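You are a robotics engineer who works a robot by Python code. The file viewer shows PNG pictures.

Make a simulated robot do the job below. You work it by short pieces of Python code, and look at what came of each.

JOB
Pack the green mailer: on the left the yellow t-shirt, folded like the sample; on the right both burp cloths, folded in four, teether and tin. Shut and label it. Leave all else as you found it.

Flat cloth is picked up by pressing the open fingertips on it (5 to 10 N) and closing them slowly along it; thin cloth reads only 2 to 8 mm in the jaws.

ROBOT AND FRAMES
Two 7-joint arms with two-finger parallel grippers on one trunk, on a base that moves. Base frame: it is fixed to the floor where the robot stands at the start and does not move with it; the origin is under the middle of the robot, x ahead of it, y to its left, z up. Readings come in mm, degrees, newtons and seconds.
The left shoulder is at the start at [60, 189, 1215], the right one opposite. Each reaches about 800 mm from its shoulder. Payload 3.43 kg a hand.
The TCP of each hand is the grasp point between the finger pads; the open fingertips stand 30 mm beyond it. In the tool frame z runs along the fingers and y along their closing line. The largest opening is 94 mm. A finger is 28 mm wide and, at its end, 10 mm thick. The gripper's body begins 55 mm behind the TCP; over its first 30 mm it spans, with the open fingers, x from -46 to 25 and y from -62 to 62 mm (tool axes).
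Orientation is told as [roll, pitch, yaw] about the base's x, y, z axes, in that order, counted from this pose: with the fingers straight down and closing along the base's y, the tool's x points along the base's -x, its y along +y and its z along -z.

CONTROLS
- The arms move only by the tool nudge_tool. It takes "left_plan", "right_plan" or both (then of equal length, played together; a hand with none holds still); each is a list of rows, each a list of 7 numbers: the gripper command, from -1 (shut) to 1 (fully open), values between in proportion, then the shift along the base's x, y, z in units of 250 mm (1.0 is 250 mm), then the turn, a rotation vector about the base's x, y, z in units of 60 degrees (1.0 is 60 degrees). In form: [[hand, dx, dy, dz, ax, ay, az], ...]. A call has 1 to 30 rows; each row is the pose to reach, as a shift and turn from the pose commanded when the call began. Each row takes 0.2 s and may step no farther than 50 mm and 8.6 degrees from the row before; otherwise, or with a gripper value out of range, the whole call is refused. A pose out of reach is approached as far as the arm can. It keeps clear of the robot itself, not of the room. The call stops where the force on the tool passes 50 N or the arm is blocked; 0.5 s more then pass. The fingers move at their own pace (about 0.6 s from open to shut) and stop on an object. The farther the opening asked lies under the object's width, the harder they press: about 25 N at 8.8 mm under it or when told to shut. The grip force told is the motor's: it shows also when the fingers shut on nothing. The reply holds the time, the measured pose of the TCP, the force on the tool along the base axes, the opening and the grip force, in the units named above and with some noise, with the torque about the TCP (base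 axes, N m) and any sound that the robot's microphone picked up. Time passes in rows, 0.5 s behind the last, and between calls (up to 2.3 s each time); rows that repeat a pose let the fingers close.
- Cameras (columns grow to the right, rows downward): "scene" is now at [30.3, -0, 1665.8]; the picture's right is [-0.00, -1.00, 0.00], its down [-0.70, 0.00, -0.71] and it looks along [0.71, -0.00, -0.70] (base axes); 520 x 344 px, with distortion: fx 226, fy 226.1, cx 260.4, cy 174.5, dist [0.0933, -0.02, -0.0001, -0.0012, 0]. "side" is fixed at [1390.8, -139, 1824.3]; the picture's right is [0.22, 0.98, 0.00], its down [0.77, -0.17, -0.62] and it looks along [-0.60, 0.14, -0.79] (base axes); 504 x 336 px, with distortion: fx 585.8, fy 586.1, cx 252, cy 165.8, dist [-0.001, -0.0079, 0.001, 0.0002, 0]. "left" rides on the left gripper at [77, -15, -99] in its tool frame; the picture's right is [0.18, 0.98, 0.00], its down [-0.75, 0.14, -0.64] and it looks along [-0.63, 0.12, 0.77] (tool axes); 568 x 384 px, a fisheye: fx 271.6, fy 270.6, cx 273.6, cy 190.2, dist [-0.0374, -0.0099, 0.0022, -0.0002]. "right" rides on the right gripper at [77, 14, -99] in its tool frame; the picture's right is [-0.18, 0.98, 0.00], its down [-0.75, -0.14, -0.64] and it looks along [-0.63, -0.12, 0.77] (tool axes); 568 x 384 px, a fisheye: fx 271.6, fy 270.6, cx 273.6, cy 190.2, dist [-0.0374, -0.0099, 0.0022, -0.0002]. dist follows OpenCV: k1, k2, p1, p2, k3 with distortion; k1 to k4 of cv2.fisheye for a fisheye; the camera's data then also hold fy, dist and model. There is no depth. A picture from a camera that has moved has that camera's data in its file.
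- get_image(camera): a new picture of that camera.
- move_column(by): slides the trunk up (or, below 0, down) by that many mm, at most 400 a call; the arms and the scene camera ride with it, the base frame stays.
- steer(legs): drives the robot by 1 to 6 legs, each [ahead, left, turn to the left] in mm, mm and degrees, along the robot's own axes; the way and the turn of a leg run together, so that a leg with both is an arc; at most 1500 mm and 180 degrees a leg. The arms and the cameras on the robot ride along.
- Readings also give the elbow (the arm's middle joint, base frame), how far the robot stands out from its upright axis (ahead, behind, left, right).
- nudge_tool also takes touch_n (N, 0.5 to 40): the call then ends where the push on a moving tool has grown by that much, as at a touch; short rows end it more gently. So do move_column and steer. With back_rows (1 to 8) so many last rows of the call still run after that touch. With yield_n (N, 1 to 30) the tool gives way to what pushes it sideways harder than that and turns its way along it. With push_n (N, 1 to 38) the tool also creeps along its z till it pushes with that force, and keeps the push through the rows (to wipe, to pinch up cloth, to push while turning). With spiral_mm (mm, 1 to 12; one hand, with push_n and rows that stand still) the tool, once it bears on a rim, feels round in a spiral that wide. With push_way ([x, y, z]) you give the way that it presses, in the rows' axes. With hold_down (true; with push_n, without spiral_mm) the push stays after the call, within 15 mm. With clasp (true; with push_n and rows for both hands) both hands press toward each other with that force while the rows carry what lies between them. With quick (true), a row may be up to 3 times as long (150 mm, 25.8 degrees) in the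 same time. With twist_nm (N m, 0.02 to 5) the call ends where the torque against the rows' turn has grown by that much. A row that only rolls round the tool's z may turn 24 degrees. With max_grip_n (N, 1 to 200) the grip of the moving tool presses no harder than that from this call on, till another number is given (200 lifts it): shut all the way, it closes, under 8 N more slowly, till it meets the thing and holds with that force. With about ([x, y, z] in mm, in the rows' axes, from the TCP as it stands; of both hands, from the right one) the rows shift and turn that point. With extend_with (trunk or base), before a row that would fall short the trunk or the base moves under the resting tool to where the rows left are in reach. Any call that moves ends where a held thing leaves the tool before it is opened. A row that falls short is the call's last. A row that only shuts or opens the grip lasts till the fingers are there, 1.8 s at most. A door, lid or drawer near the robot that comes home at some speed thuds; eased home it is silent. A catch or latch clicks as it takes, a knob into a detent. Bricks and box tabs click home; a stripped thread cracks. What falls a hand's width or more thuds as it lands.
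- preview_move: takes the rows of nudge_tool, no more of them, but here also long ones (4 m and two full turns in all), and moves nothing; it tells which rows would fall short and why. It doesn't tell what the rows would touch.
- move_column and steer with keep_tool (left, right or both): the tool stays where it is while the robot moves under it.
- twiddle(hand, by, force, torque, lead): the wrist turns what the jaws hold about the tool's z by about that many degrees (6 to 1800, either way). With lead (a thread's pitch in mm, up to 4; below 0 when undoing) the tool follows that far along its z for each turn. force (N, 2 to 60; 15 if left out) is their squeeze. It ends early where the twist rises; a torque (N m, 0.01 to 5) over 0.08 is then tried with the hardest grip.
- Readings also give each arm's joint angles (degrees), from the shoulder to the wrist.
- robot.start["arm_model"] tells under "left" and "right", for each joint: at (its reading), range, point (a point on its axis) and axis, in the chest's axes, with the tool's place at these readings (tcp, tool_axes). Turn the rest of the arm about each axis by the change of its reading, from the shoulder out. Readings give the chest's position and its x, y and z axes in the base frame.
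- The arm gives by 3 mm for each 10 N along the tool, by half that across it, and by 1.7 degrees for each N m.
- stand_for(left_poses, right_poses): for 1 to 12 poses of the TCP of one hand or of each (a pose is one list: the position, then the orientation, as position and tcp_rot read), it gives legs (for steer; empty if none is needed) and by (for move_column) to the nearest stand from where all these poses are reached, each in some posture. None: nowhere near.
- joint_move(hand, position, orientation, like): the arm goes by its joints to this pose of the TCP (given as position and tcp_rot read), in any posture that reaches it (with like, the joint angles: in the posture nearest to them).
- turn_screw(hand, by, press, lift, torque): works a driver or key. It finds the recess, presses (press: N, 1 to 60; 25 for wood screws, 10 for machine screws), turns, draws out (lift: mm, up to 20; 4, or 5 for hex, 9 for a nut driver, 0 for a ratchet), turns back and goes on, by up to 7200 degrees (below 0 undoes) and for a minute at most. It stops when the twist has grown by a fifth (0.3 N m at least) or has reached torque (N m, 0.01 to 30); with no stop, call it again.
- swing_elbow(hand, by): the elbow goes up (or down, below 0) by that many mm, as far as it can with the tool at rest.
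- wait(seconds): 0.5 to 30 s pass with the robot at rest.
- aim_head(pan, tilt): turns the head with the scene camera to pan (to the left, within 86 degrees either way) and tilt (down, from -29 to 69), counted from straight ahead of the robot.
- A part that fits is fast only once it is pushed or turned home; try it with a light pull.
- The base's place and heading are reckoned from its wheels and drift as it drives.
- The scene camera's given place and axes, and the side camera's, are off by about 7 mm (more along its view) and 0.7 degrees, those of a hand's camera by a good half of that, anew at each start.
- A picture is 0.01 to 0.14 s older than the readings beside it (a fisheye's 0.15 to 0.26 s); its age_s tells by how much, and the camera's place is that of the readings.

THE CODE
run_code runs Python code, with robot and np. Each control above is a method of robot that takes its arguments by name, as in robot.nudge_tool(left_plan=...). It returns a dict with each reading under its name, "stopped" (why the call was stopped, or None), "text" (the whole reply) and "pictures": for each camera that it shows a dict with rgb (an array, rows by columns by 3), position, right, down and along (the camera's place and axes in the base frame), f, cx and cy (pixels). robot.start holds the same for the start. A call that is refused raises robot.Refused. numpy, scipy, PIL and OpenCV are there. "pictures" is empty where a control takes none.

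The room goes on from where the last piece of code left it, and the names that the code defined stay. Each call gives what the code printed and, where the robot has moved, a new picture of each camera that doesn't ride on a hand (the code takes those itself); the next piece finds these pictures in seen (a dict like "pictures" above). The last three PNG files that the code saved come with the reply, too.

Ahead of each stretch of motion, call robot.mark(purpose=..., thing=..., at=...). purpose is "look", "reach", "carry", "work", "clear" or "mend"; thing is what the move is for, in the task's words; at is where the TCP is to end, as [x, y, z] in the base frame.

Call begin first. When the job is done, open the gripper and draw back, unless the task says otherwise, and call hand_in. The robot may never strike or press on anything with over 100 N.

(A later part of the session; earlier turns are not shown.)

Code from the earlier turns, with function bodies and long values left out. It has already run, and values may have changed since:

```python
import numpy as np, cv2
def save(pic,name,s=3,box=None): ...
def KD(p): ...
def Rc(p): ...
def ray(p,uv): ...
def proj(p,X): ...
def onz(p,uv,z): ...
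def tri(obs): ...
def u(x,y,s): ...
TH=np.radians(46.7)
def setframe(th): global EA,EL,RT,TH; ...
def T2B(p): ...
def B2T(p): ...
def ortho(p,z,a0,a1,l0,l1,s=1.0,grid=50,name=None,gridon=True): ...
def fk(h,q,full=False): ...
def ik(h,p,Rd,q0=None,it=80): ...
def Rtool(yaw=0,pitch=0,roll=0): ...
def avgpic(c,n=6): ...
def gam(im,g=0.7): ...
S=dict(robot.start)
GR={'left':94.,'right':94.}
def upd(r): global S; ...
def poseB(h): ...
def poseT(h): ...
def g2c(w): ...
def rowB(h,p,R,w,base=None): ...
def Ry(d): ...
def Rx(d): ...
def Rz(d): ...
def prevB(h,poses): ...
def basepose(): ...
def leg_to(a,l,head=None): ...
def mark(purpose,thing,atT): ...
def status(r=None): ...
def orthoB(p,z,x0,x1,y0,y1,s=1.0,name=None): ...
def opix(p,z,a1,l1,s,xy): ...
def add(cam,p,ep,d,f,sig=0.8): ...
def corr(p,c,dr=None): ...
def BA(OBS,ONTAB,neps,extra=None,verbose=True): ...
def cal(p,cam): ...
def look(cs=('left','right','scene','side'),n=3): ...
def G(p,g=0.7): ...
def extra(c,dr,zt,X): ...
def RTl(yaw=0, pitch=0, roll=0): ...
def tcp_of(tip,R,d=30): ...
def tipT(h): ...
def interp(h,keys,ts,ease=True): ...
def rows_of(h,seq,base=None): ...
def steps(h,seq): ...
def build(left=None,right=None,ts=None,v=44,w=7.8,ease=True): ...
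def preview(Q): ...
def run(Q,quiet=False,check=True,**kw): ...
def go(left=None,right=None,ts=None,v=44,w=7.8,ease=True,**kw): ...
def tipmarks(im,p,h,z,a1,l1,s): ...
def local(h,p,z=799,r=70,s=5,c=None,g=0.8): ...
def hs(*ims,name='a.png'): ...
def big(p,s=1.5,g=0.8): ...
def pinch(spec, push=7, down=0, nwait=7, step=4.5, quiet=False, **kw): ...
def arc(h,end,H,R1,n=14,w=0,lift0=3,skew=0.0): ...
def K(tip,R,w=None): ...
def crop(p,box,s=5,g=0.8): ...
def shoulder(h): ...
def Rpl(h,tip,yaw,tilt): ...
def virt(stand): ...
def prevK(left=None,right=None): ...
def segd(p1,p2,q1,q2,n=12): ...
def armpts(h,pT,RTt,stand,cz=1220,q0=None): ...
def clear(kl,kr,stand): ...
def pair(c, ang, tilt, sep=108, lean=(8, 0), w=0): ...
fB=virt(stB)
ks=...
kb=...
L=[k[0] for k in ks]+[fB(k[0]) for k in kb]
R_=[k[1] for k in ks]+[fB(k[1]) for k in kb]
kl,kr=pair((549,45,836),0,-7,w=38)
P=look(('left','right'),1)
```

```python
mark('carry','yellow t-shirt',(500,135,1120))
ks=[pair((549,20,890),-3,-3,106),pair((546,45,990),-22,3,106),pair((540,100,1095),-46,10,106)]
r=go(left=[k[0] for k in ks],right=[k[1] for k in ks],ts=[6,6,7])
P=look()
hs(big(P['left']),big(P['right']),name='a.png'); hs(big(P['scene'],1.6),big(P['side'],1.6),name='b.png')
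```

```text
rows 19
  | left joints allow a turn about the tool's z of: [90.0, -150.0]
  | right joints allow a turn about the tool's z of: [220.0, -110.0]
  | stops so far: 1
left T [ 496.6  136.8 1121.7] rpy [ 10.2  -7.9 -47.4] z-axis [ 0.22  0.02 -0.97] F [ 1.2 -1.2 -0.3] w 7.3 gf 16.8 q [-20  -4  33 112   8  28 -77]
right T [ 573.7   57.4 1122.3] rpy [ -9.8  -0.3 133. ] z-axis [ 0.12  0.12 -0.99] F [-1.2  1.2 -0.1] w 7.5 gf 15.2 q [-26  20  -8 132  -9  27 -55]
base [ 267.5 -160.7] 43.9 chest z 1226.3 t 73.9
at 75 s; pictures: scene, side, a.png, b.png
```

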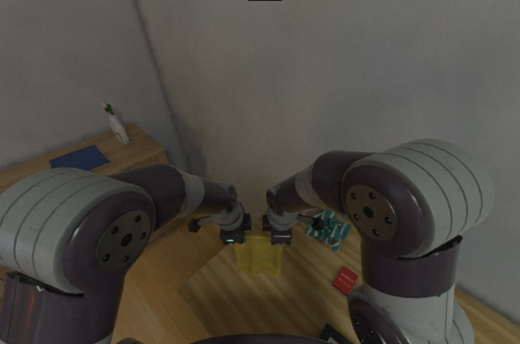

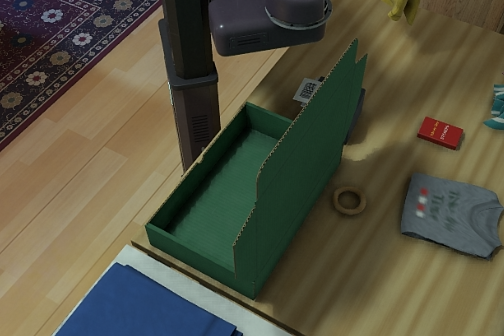

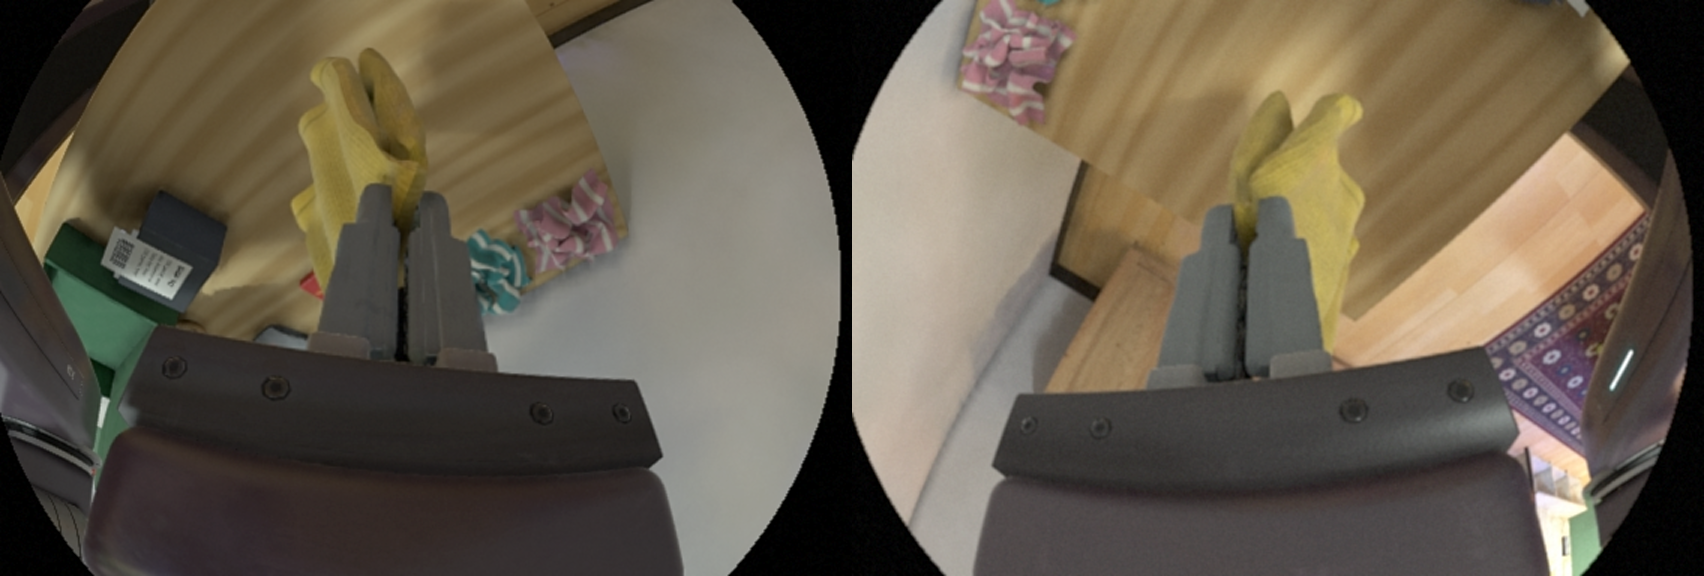

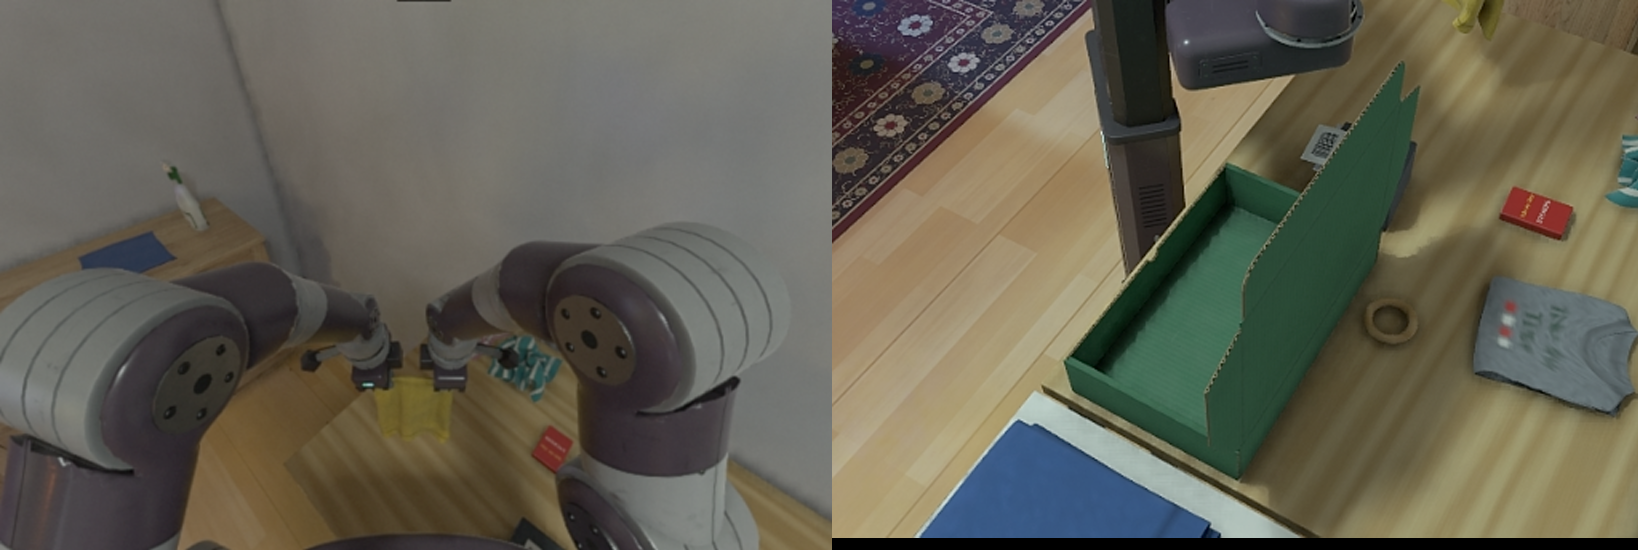

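```python
def simleg(leg,ptsR,n=8):
    p,hd=basepose(); out=[]
    for f in np.linspace(0,1,n):
        th=np.radians(leg[2])*f; d=np.array(leg[:2])*f
        if abs(th)>1e-4: d=np.array([[np.sin(th),-(1-np.cos(th))],[1-np.cos(th),np.sin(th)]])/th@d
        c=p+Rz(hd)[:2,:2]@d
        out.append([B2T(np.r_[c+Rz(hd+np.degrees(th))[:2,:2]@np.array(q),0])[:2].round() for q in ptsR])
    return np.array(out)
leg=leg_to(105,-395); print(leg)
o=simleg(leg,[(0,0),(430,-80),(400,-155),(430,80)]); print(o.reshape(len(o),-1))
ok=all(not(q[0]>560 and q[1]<-230) for row in o for q in row)
if ok:
    mark('carry','yellow t-shirt',(480,-340,1120))
    r=upd(robot.steer(legs=[leg])); status(r)
    P=look()
    hs(big(P['left']),big(P['right']),name='a.png'); hs(big(P['scene'],1.6),big(P['side'],1.6),name='b.png')
    hs(ortho(G(P['left']),872,300,660,-740,-260,1.6,grid=20),ortho(G(P['right']),872,300,660,-740,-260,1.6,grid=20),name='c.png')
```

```text
[-244.25840486512047, -160.49108805259382, -43.89999999999999]
[[ 268. -161.  633.   80.  663.    5.  522.  195.]
 [ 256. -201.  645.   -2.  667.  -79.  548.  125.]
 [ 240. -239.  649.  -84.  663. -164.  566.   53.]
 [ 220. -276.  644. -166.  648. -247.  576.  -21.]
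 [ 197. -310.  629. -247.  625. -328.  578.  -96.]
 [ 169. -342.  606. -327.  593. -406.  572. -170.]
 [ 139. -370.  575. -403.  553. -481.  557. -244.]
 [ 105. -395.  535. -475.  505. -550.  535. -315.]]
at 75 s; pictures: none, as the robot has not moved
```

```python
def legs_to(stands):
    keep=S['robot x, y, heading']; legs=[]; tr=[]
    for a,l,hd in stands:
        lg=leg_to(a,l,np.degrees(TH)+hd); legs.append(lg); tr.append(simleg(lg,[(0,0),(430,-80),(400,-155),(430,80)],5))
        S['robot x, y, heading']=list(T2B([a,l,0])[:2])+[np.degrees(TH)+hd]
    S['robot x, y, heading']=keep; return legs,np.concatenate(tr)
legs,o=legs_to([(130,-260,30),(100,-395,0)]); print(legs); print(o.reshape(len(o),-1))
ok=all(not(q[0]>560 and q[1]<-230) for row in o for q in row)
if ok:
    mark('carry','yellow t-shirt',(475,-340,1120))
    r=upd(robot.steer(legs=legs)); status(r)
    P=look()
    hs(big(P['left']),big(P['right']),name='a.png'); hs(big(P['scene'],1.6),big(P['side'],1.6),name='b.png')
    hs(ortho(G(P['left']),872,300,660,-740,-260,1.6,grid=20),ortho(G(P['right']),872,300,660,-740,-260,1.6,grid=20),name='c.png')
```

```text
[[-170.0227476891024, 3.2921956324574135, -13.899999999999991], [-64.6543758525908, -124.04758161470069, -29.999999999999996]]
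[[ 268. -161.  633.   80.  663.    5.  522.  195.]
 [ 235. -189.  615.   29.  640.  -47.  511.  151.]
 [ 202. -215.  594.  -20.  615.  -98.  497.  108.]
 [ 167. -238.  569.  -68.  586. -147.  481.   66.]
 [ 130. -260.  542. -114.  554. -194.  462.   24.]
 [ 130. -260.  542. -114.  554. -194.  462.   24.]
 [ 129. -295.  557. -204.  558. -285.  496.  -56.]
 [ 124. -329.  560. -295.  550. -376.  519. -141.]
 [ 114. -363.  551. -386.  531. -464.  530. -228.]
 [ 100. -395.  530. -475.  500. -550.  530. -315.]]
  | stops so far: 1
left T [ 473.4 -339.4 1121.8] rpy [ 10.1  -7.6 -91.3] z-axis [ 0.17 -0.13 -0.98] F [ 0.  -1.2 -0.4] w 7.2 gf 16.2 q [-20  -4  32 112   8  28 -76]
right T [ 474.1 -450.1 1122.3] rpy [-9.5 -0.1 89. ] z-axis [ 0.17 -0.   -0.99] F [ 0.2  1.8 -0.2] w 7.3 gf 14.7 q [-26  21  -8 132  -9  28 -56]
base [ 100.8 -395.8] -0.1 chest z 1226.6 t 77.7
at 80 s; pictures: scene, side, a.png, b.png, c.png
```

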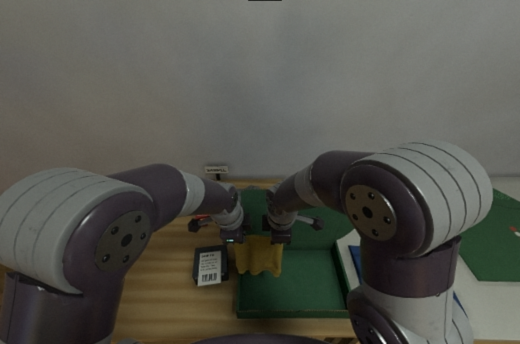

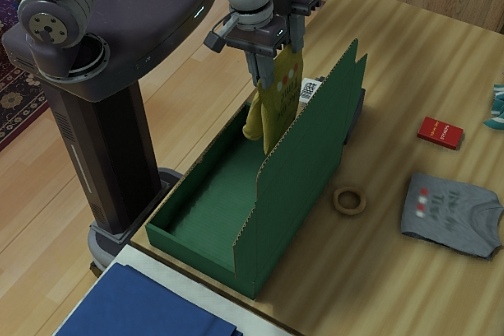

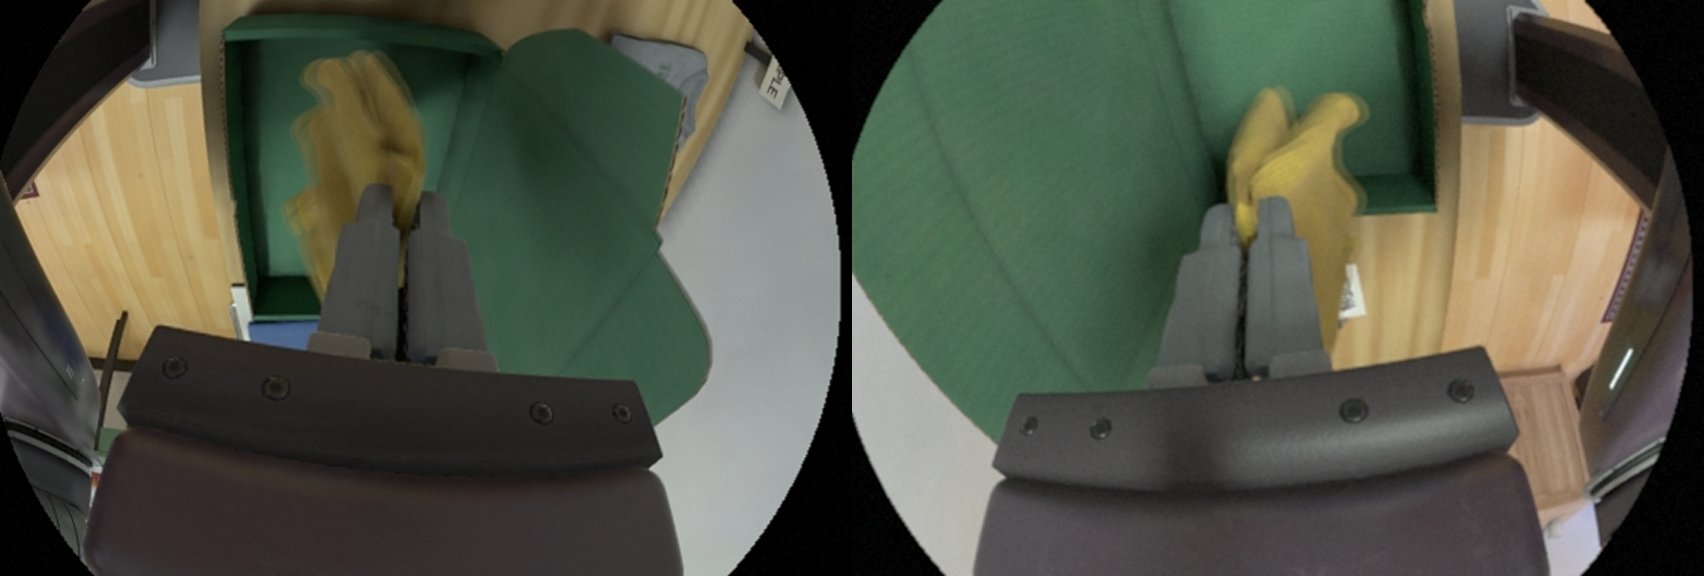

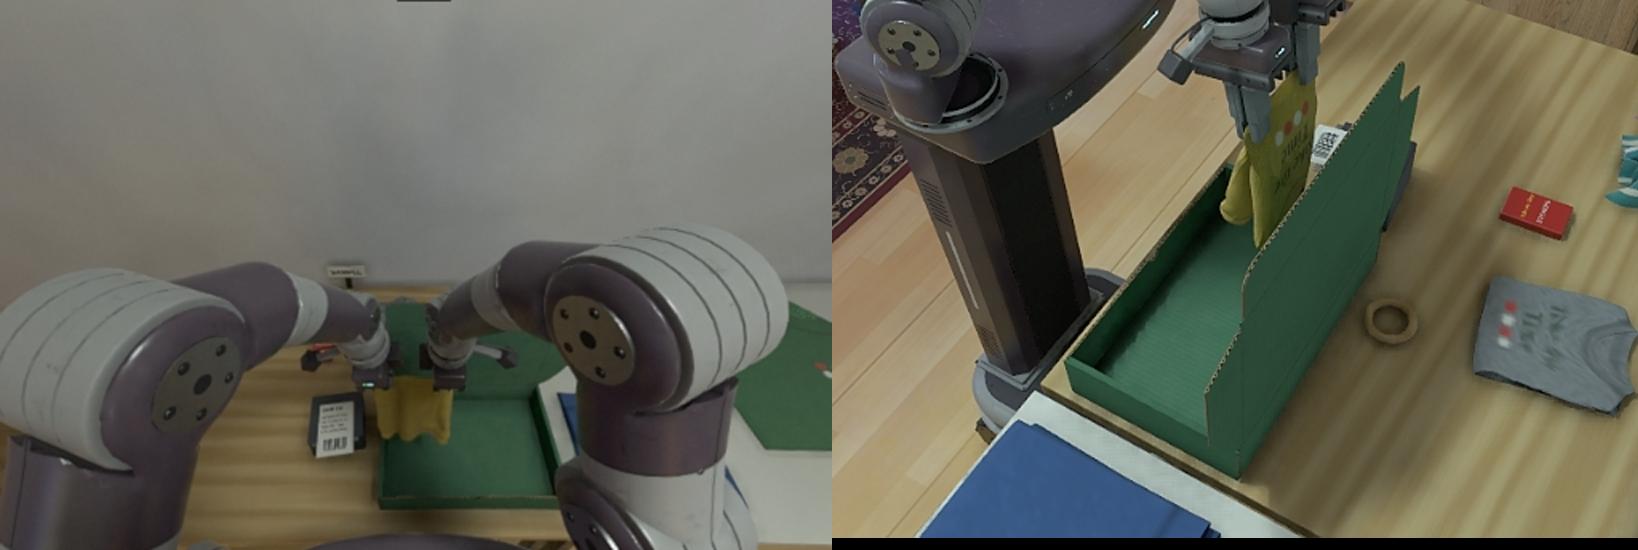

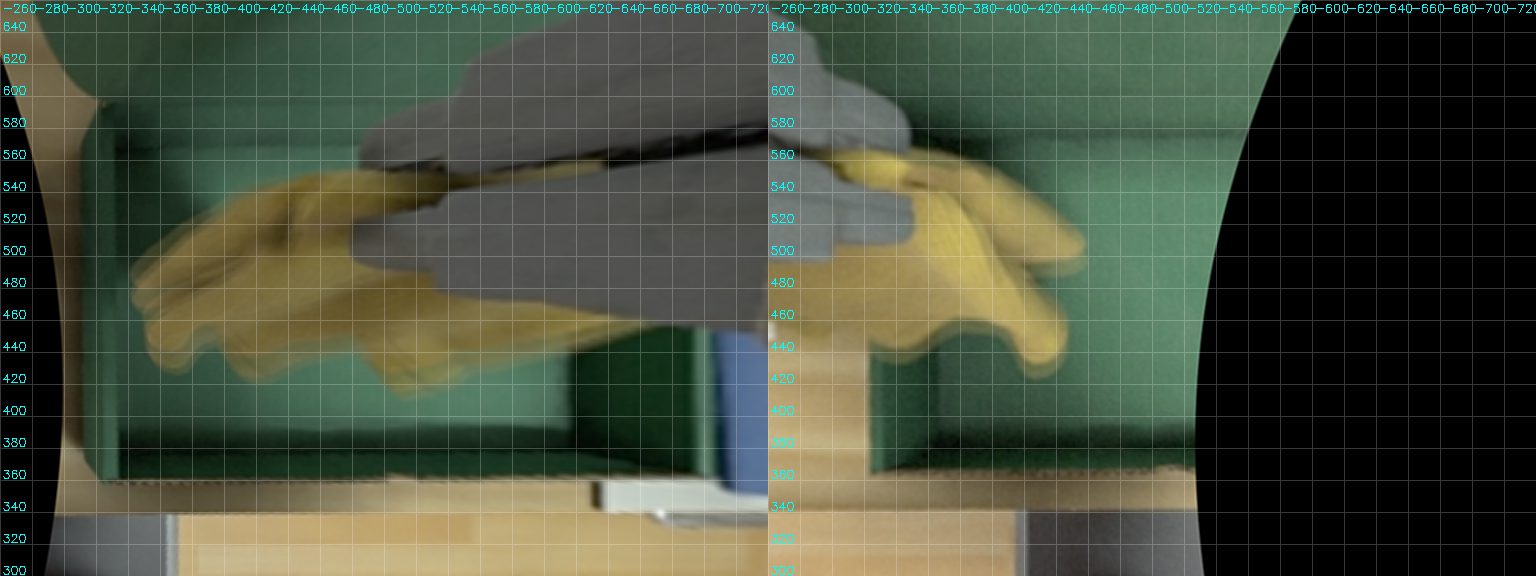

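```python
P=look(n=1); P3=P
a=ortho(G(P['left']),871,330,630,-730,-270,3,grid=20)
hs(a,name='a.png')
b=ortho(G(P['scene']),871,330,630,-730,-270,3,grid=20)
hs(b,name='b.png')
hs(ortho(G(P['right']),871,330,630,-500,-270,3,grid=20),crop(P['side'],(200,0,330,170),5),name='c.png')
```

```text
at 80 s; pictures: a.png, b.png, c.png
```

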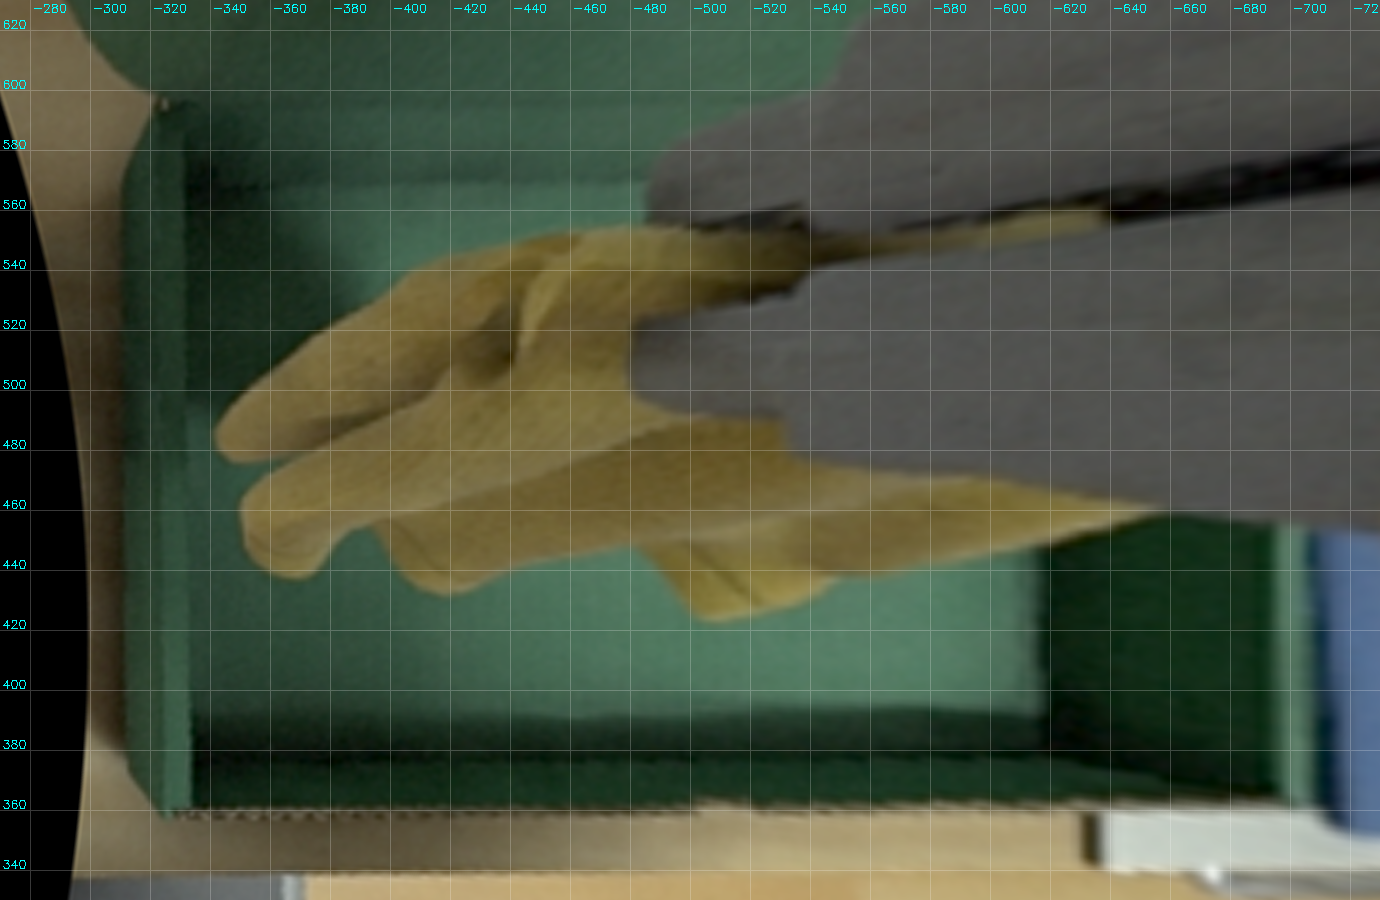

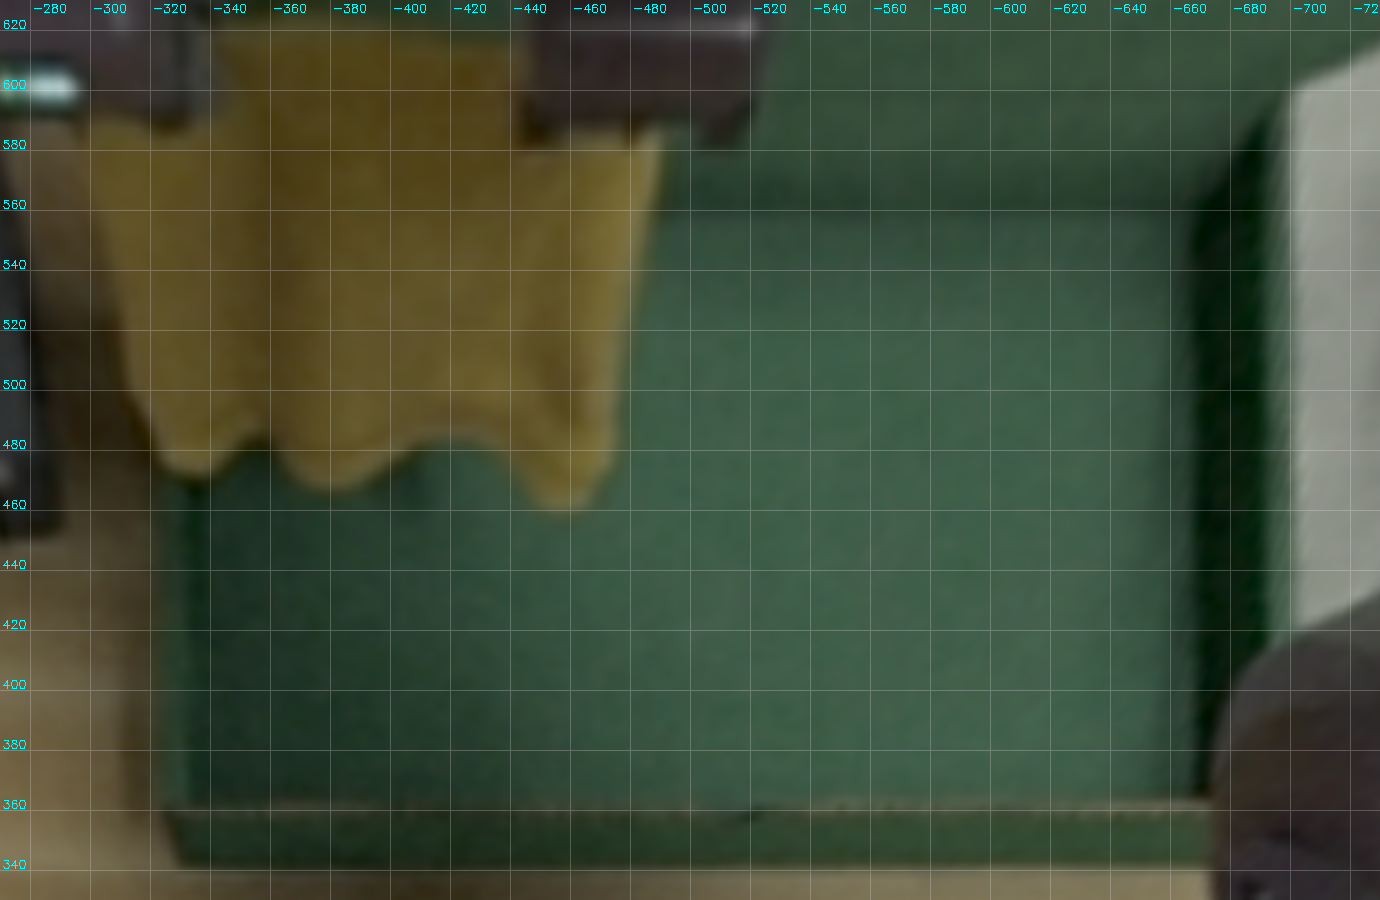

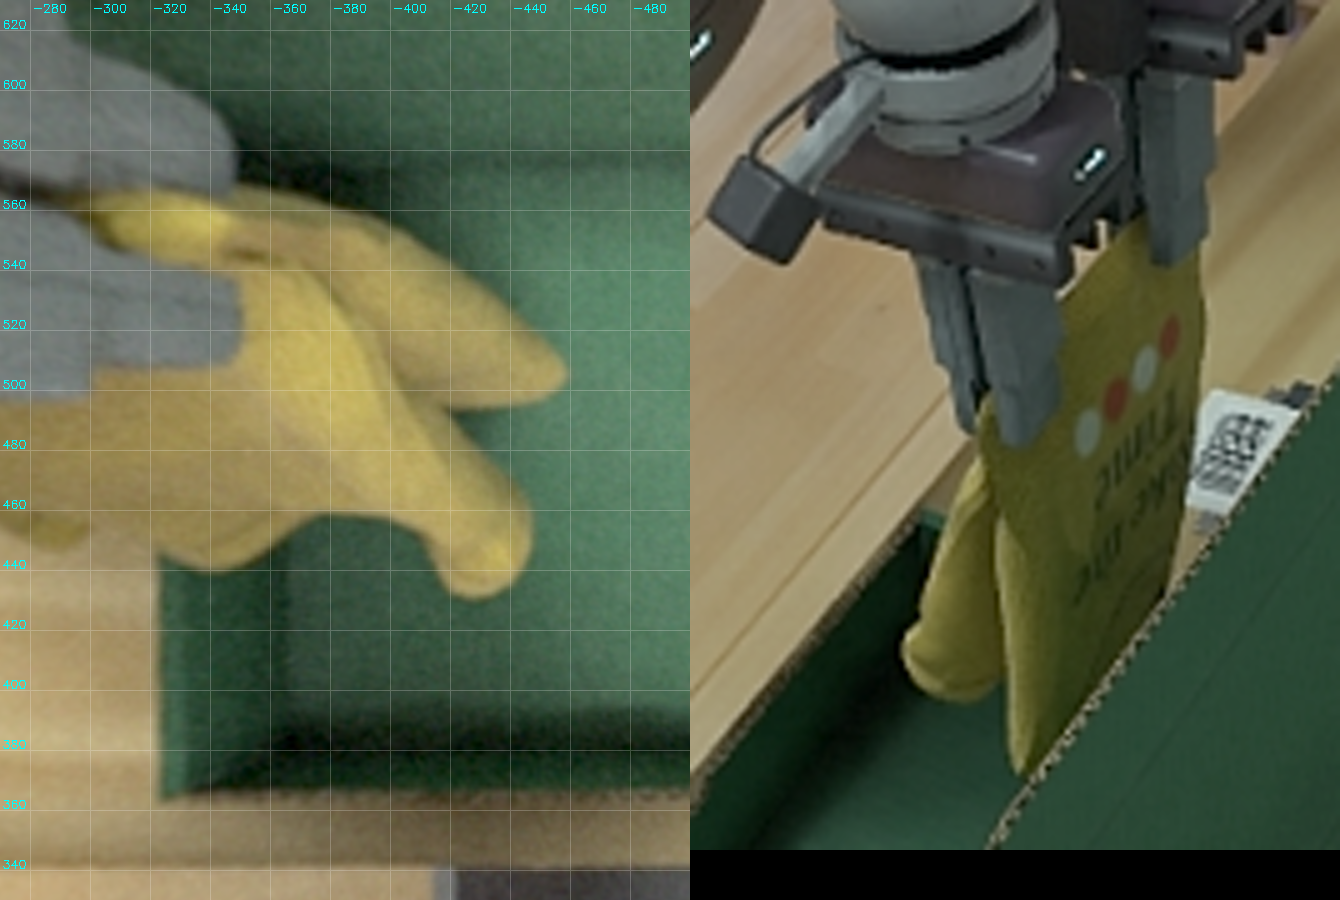

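```python
def TX(p,z,a,l): return proj(p,T2B([a,l,z]))[0]
def triT(obs):
    X,res=tri(obs); return B2T(X).round(1),res
print('collar corner',triT([(P['side'],(266.4,154.5)),(P['right'],TX(P['right'],871,504,-458))]))
print('hem corner',triT([(P['side'],(249,138)),(P['right'],TX(P['right'],871,440,-435)),(P['scene'],TX(P['scene'],871,462,-458))]))
print('hem left corner',triT([(P['left'],TX(P['left'],871,442,-362)),(P['scene'],TX(P['scene'],871,472,-333))]))
print(tipT('left'),tipT('right'))
```

```text
collar corner (array([ 495.3, -467.5,  916.9]), array([0.2, 0.2]))
hem corner (array([ 442. , -451.3,  920.8]), array([2.7, 3.3, 3.1]))
hem left corner (array([ 442.9, -338.8,  940.4]), array([0.3, 0.3]))
[ 478.61837295 -343.41775148 1092.52435446] [ 479.07614266 -450.08827131 1092.71147702]
at 80 s; pictures: none, as the robot has not moved
```

```python
def pr(c,tilt,dzl=0,w=0):
    a,b=pair(c,-90,tilt,106,w=w); return (a[0]+[0,0,dzl],a[1],w),b
mark('carry','yellow t-shirt',(400,-366,848))
ks=[pr((530,-419,1080),24),pr((570,-419,1020),33,-2),pr((570,-419,978),33,-5),pr((552,-419,964),30,-6),pr((505,-419,952),22,-6)]
r=go(left=[k[0] for k in ks],right=[k[1] for k in ks],ts=[5,5,4,3,5])
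P=look(n=1)
hs(big(P['left']),big(P['right']),name='a.png'); hs(crop(P['scene'],(200,200,340,330),6),crop(P['side'],(190,40,330,230),5),name='b.png')
```

```text
rows 22
  | left joints allow a turn about the tool's z of: [270.0, -220.0]
  | right joints allow a turn about the tool's z of: [200.0, -260.0]
  | stops so far: 1
left T [ 493.3 -363.5  974.4] rpy [ 22.5  -7.5 -92.9] z-axis [ 0.38 -0.14 -0.92] F [-0.1 -1.2  0. ] w 7.2 gf 15.5 q [-26  -8  81  82 -73   2   7]
right T [ 492.3 -473.   980.4] rpy [-22.1  -0.4  89.3] z-axis [ 0.38  0.   -0.93] F [ 0.2  1.2 -0.9] w 7.2 gf 14.8 q [ -24    3   62   98 -113    9   46]
base [ 100.7 -396. ] -0.1 chest z 1225.4 t 84.9
at 85 s; pictures: scene, side, a.png, b.png
```

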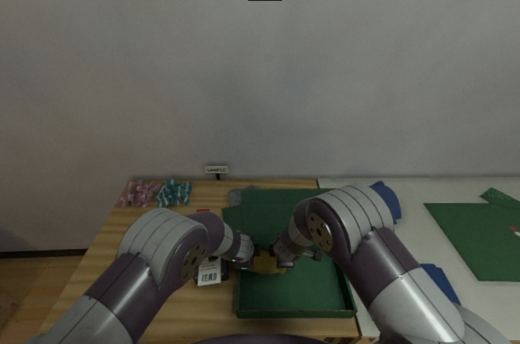

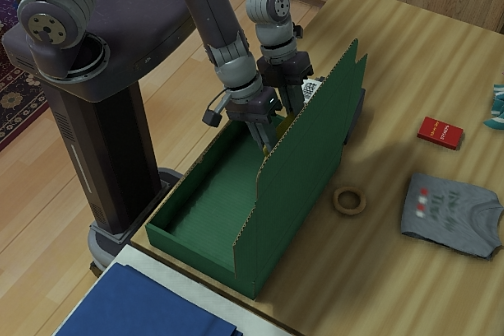

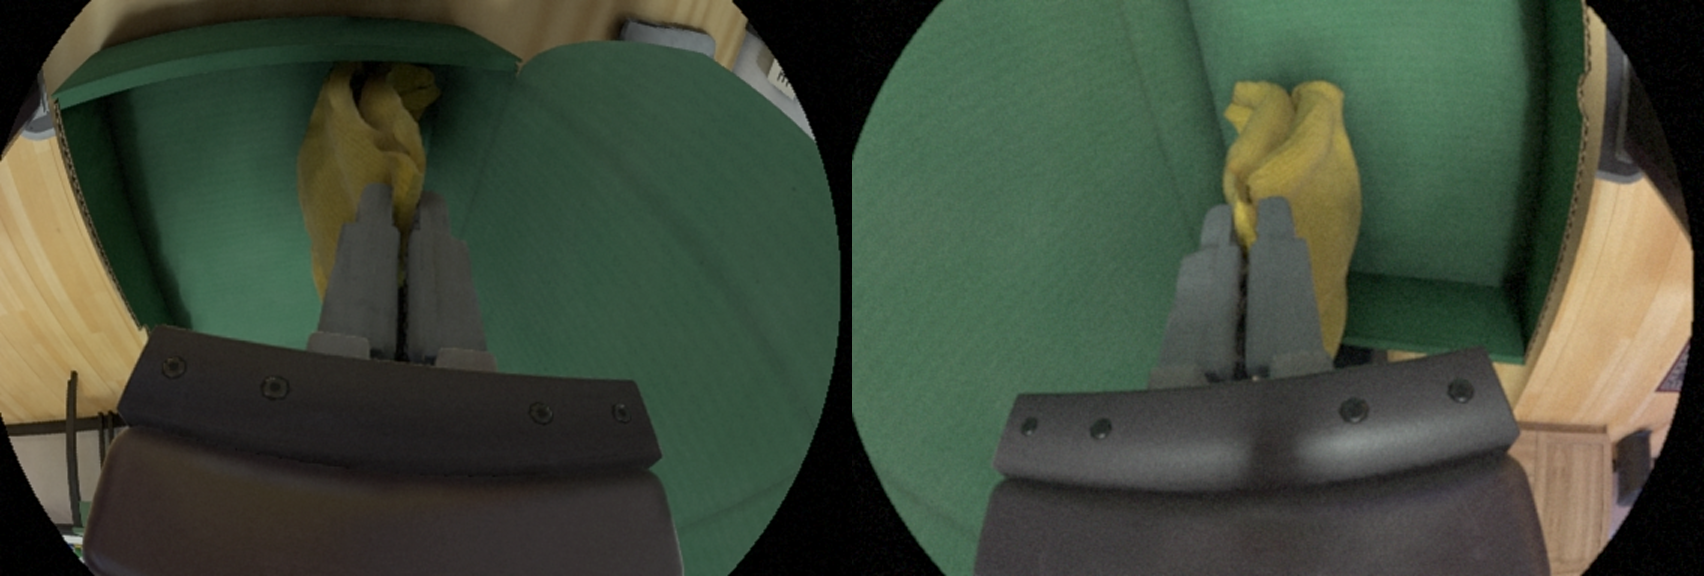

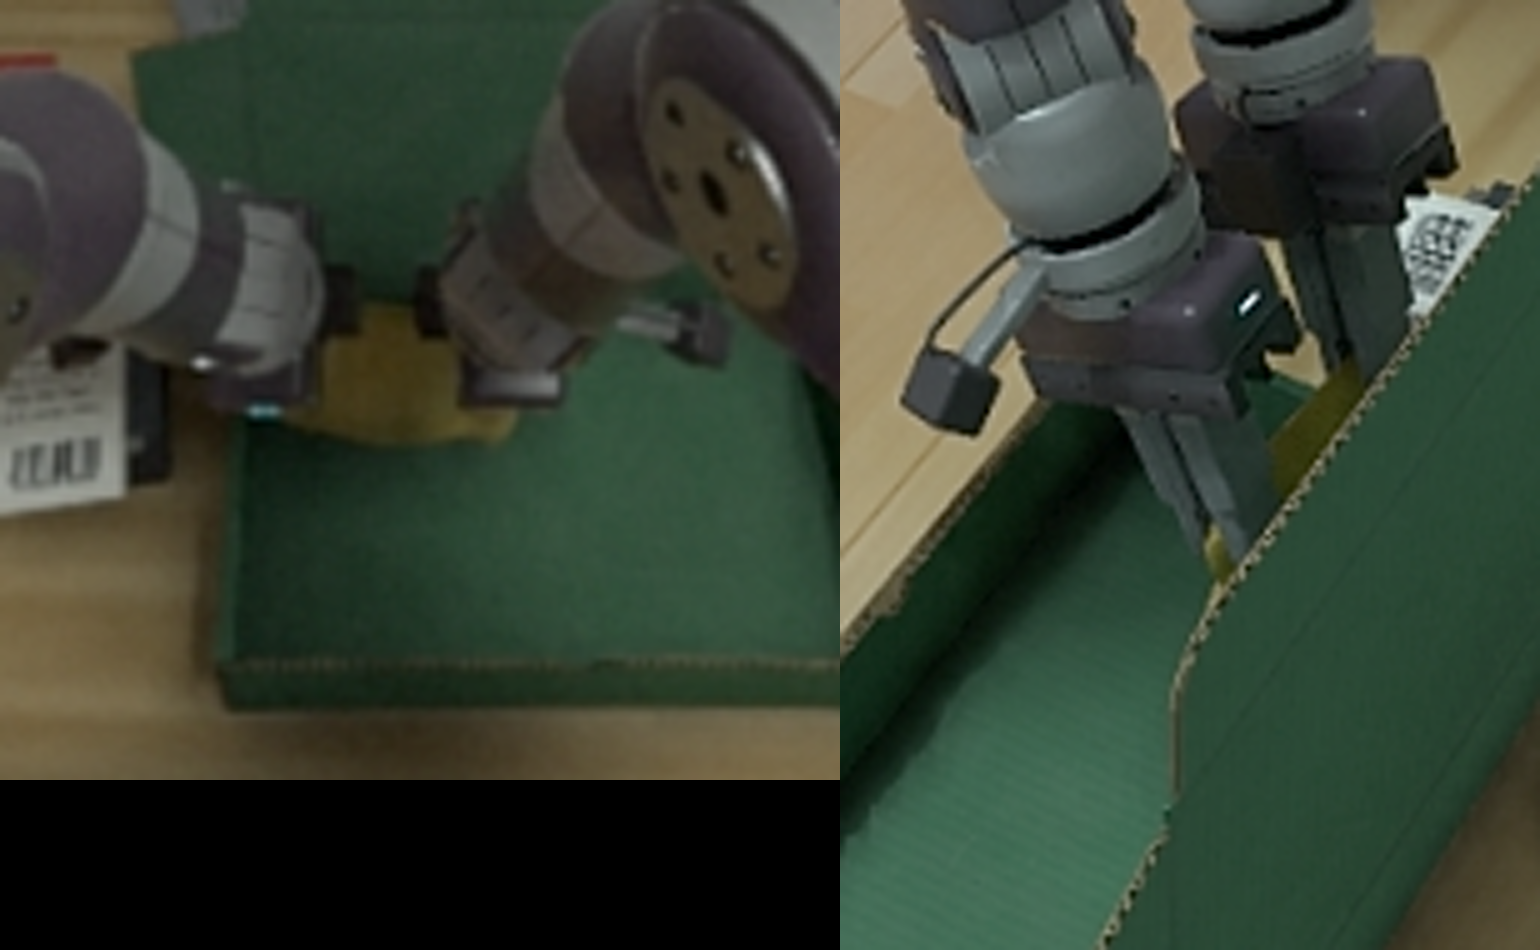

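```python
hs(ortho(G(P['left'],.6),805,440,620,-500,-300,3.6,grid=20),ortho(G(P['right'],.6),805,440,620,-560,-360,3.6,grid=20),name='a.png')
hs(crop(P['left'],(180,25,320,165),5,.6),crop(P['right'],(220,35,360,175),5,.6),name='b.png')
```

```text
at 85 s; pictures: a.png, b.png
```

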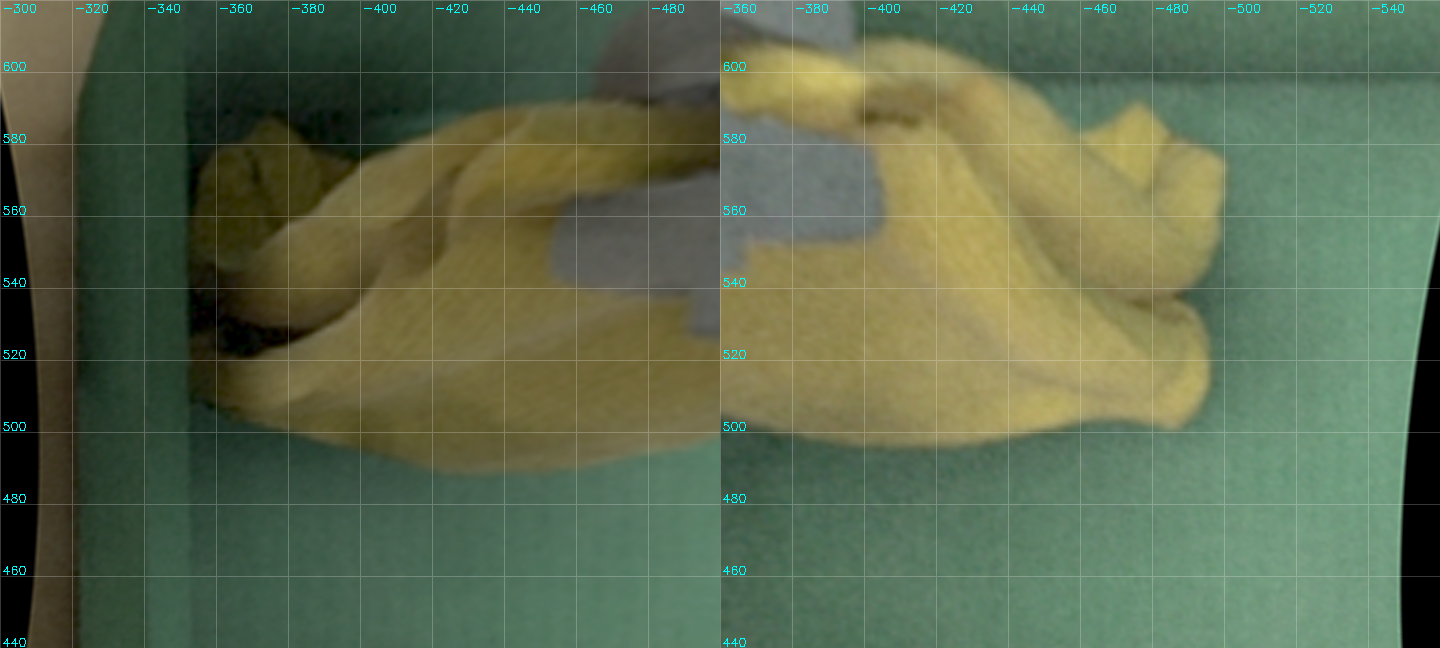

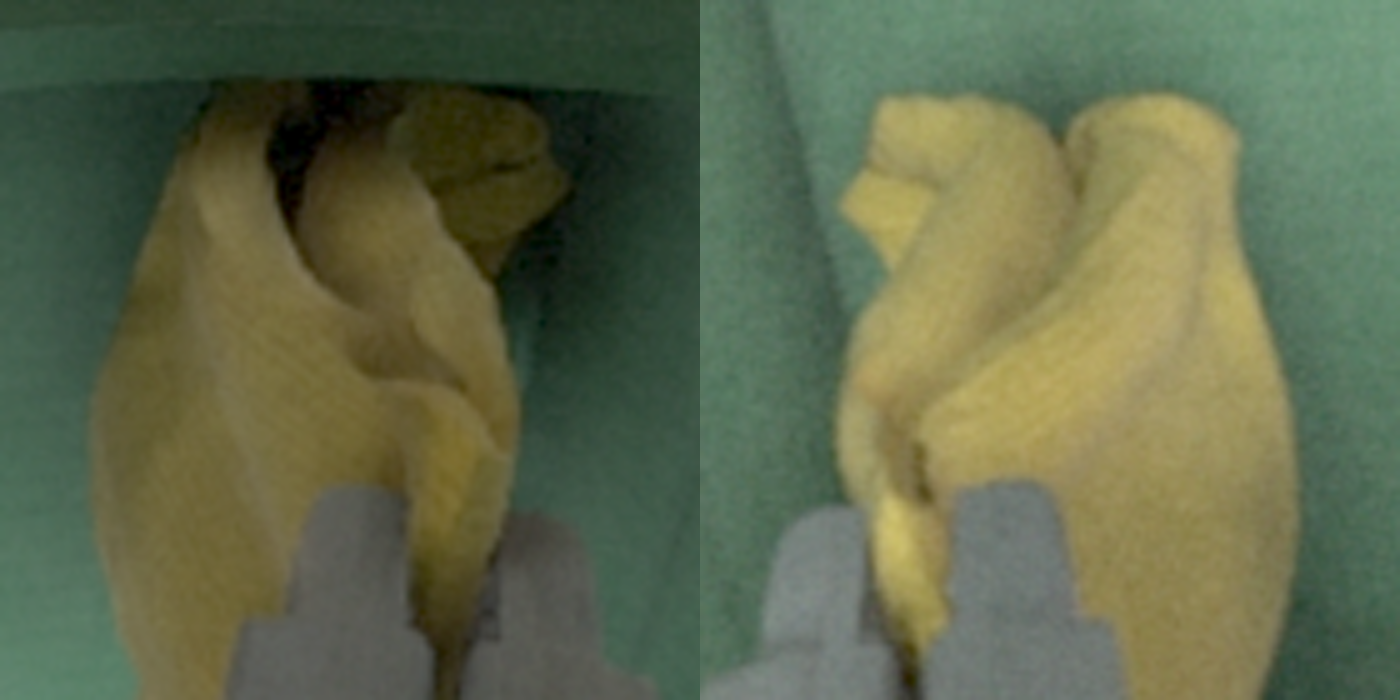

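```python
ks=[pr((472,-419,932),18,-4),pr((432,-419,878),10,-2),pr((408,-419,838),3),pr((404,-419,819),0)]
r=go(left=[k[0] for k in ks],right=[k[1] for k in ks],ts=[3,4,4,3])
P=look(n=1)
hs(big(P['left']),big(P['right']),name='a.png'); hs(ortho(G(P['scene'],.6),815,340,620,-560,-300,3,grid=20),ortho(G(P['right'],.6),812,340,620,-560,-300,3,grid=20),name='b.png')
```

```text
rows 14
  | left joints allow a turn about the tool's z of: [180.0, -150.0]
  | right joints allow a turn about the tool's z of: [360.0, -270.0]
  | stops so far: 1
left T [ 404.2 -361.5  849. ] rpy [  0.   -7.9 -90. ] z-axis [ 0.   -0.14 -0.99] F [-0.7 -0.8  2.3] w 7.2 gf 15.4 q [-27  28  66  85 -73  -7  10]
right T [ 404.2 -471.7  848.9] rpy [ 0.1 -0.2 88.9] z-axis [-0.  0. -1.] F [-0.5  1.2  2.5] w 7.2 gf 13.4 q [ -25   29   62   88 -109    0   45]
base [ 100.7 -396. ] -0.1 chest z 1225.4 t 88.3
at 89 s; pictures: scene, side, a.png, b.png
```

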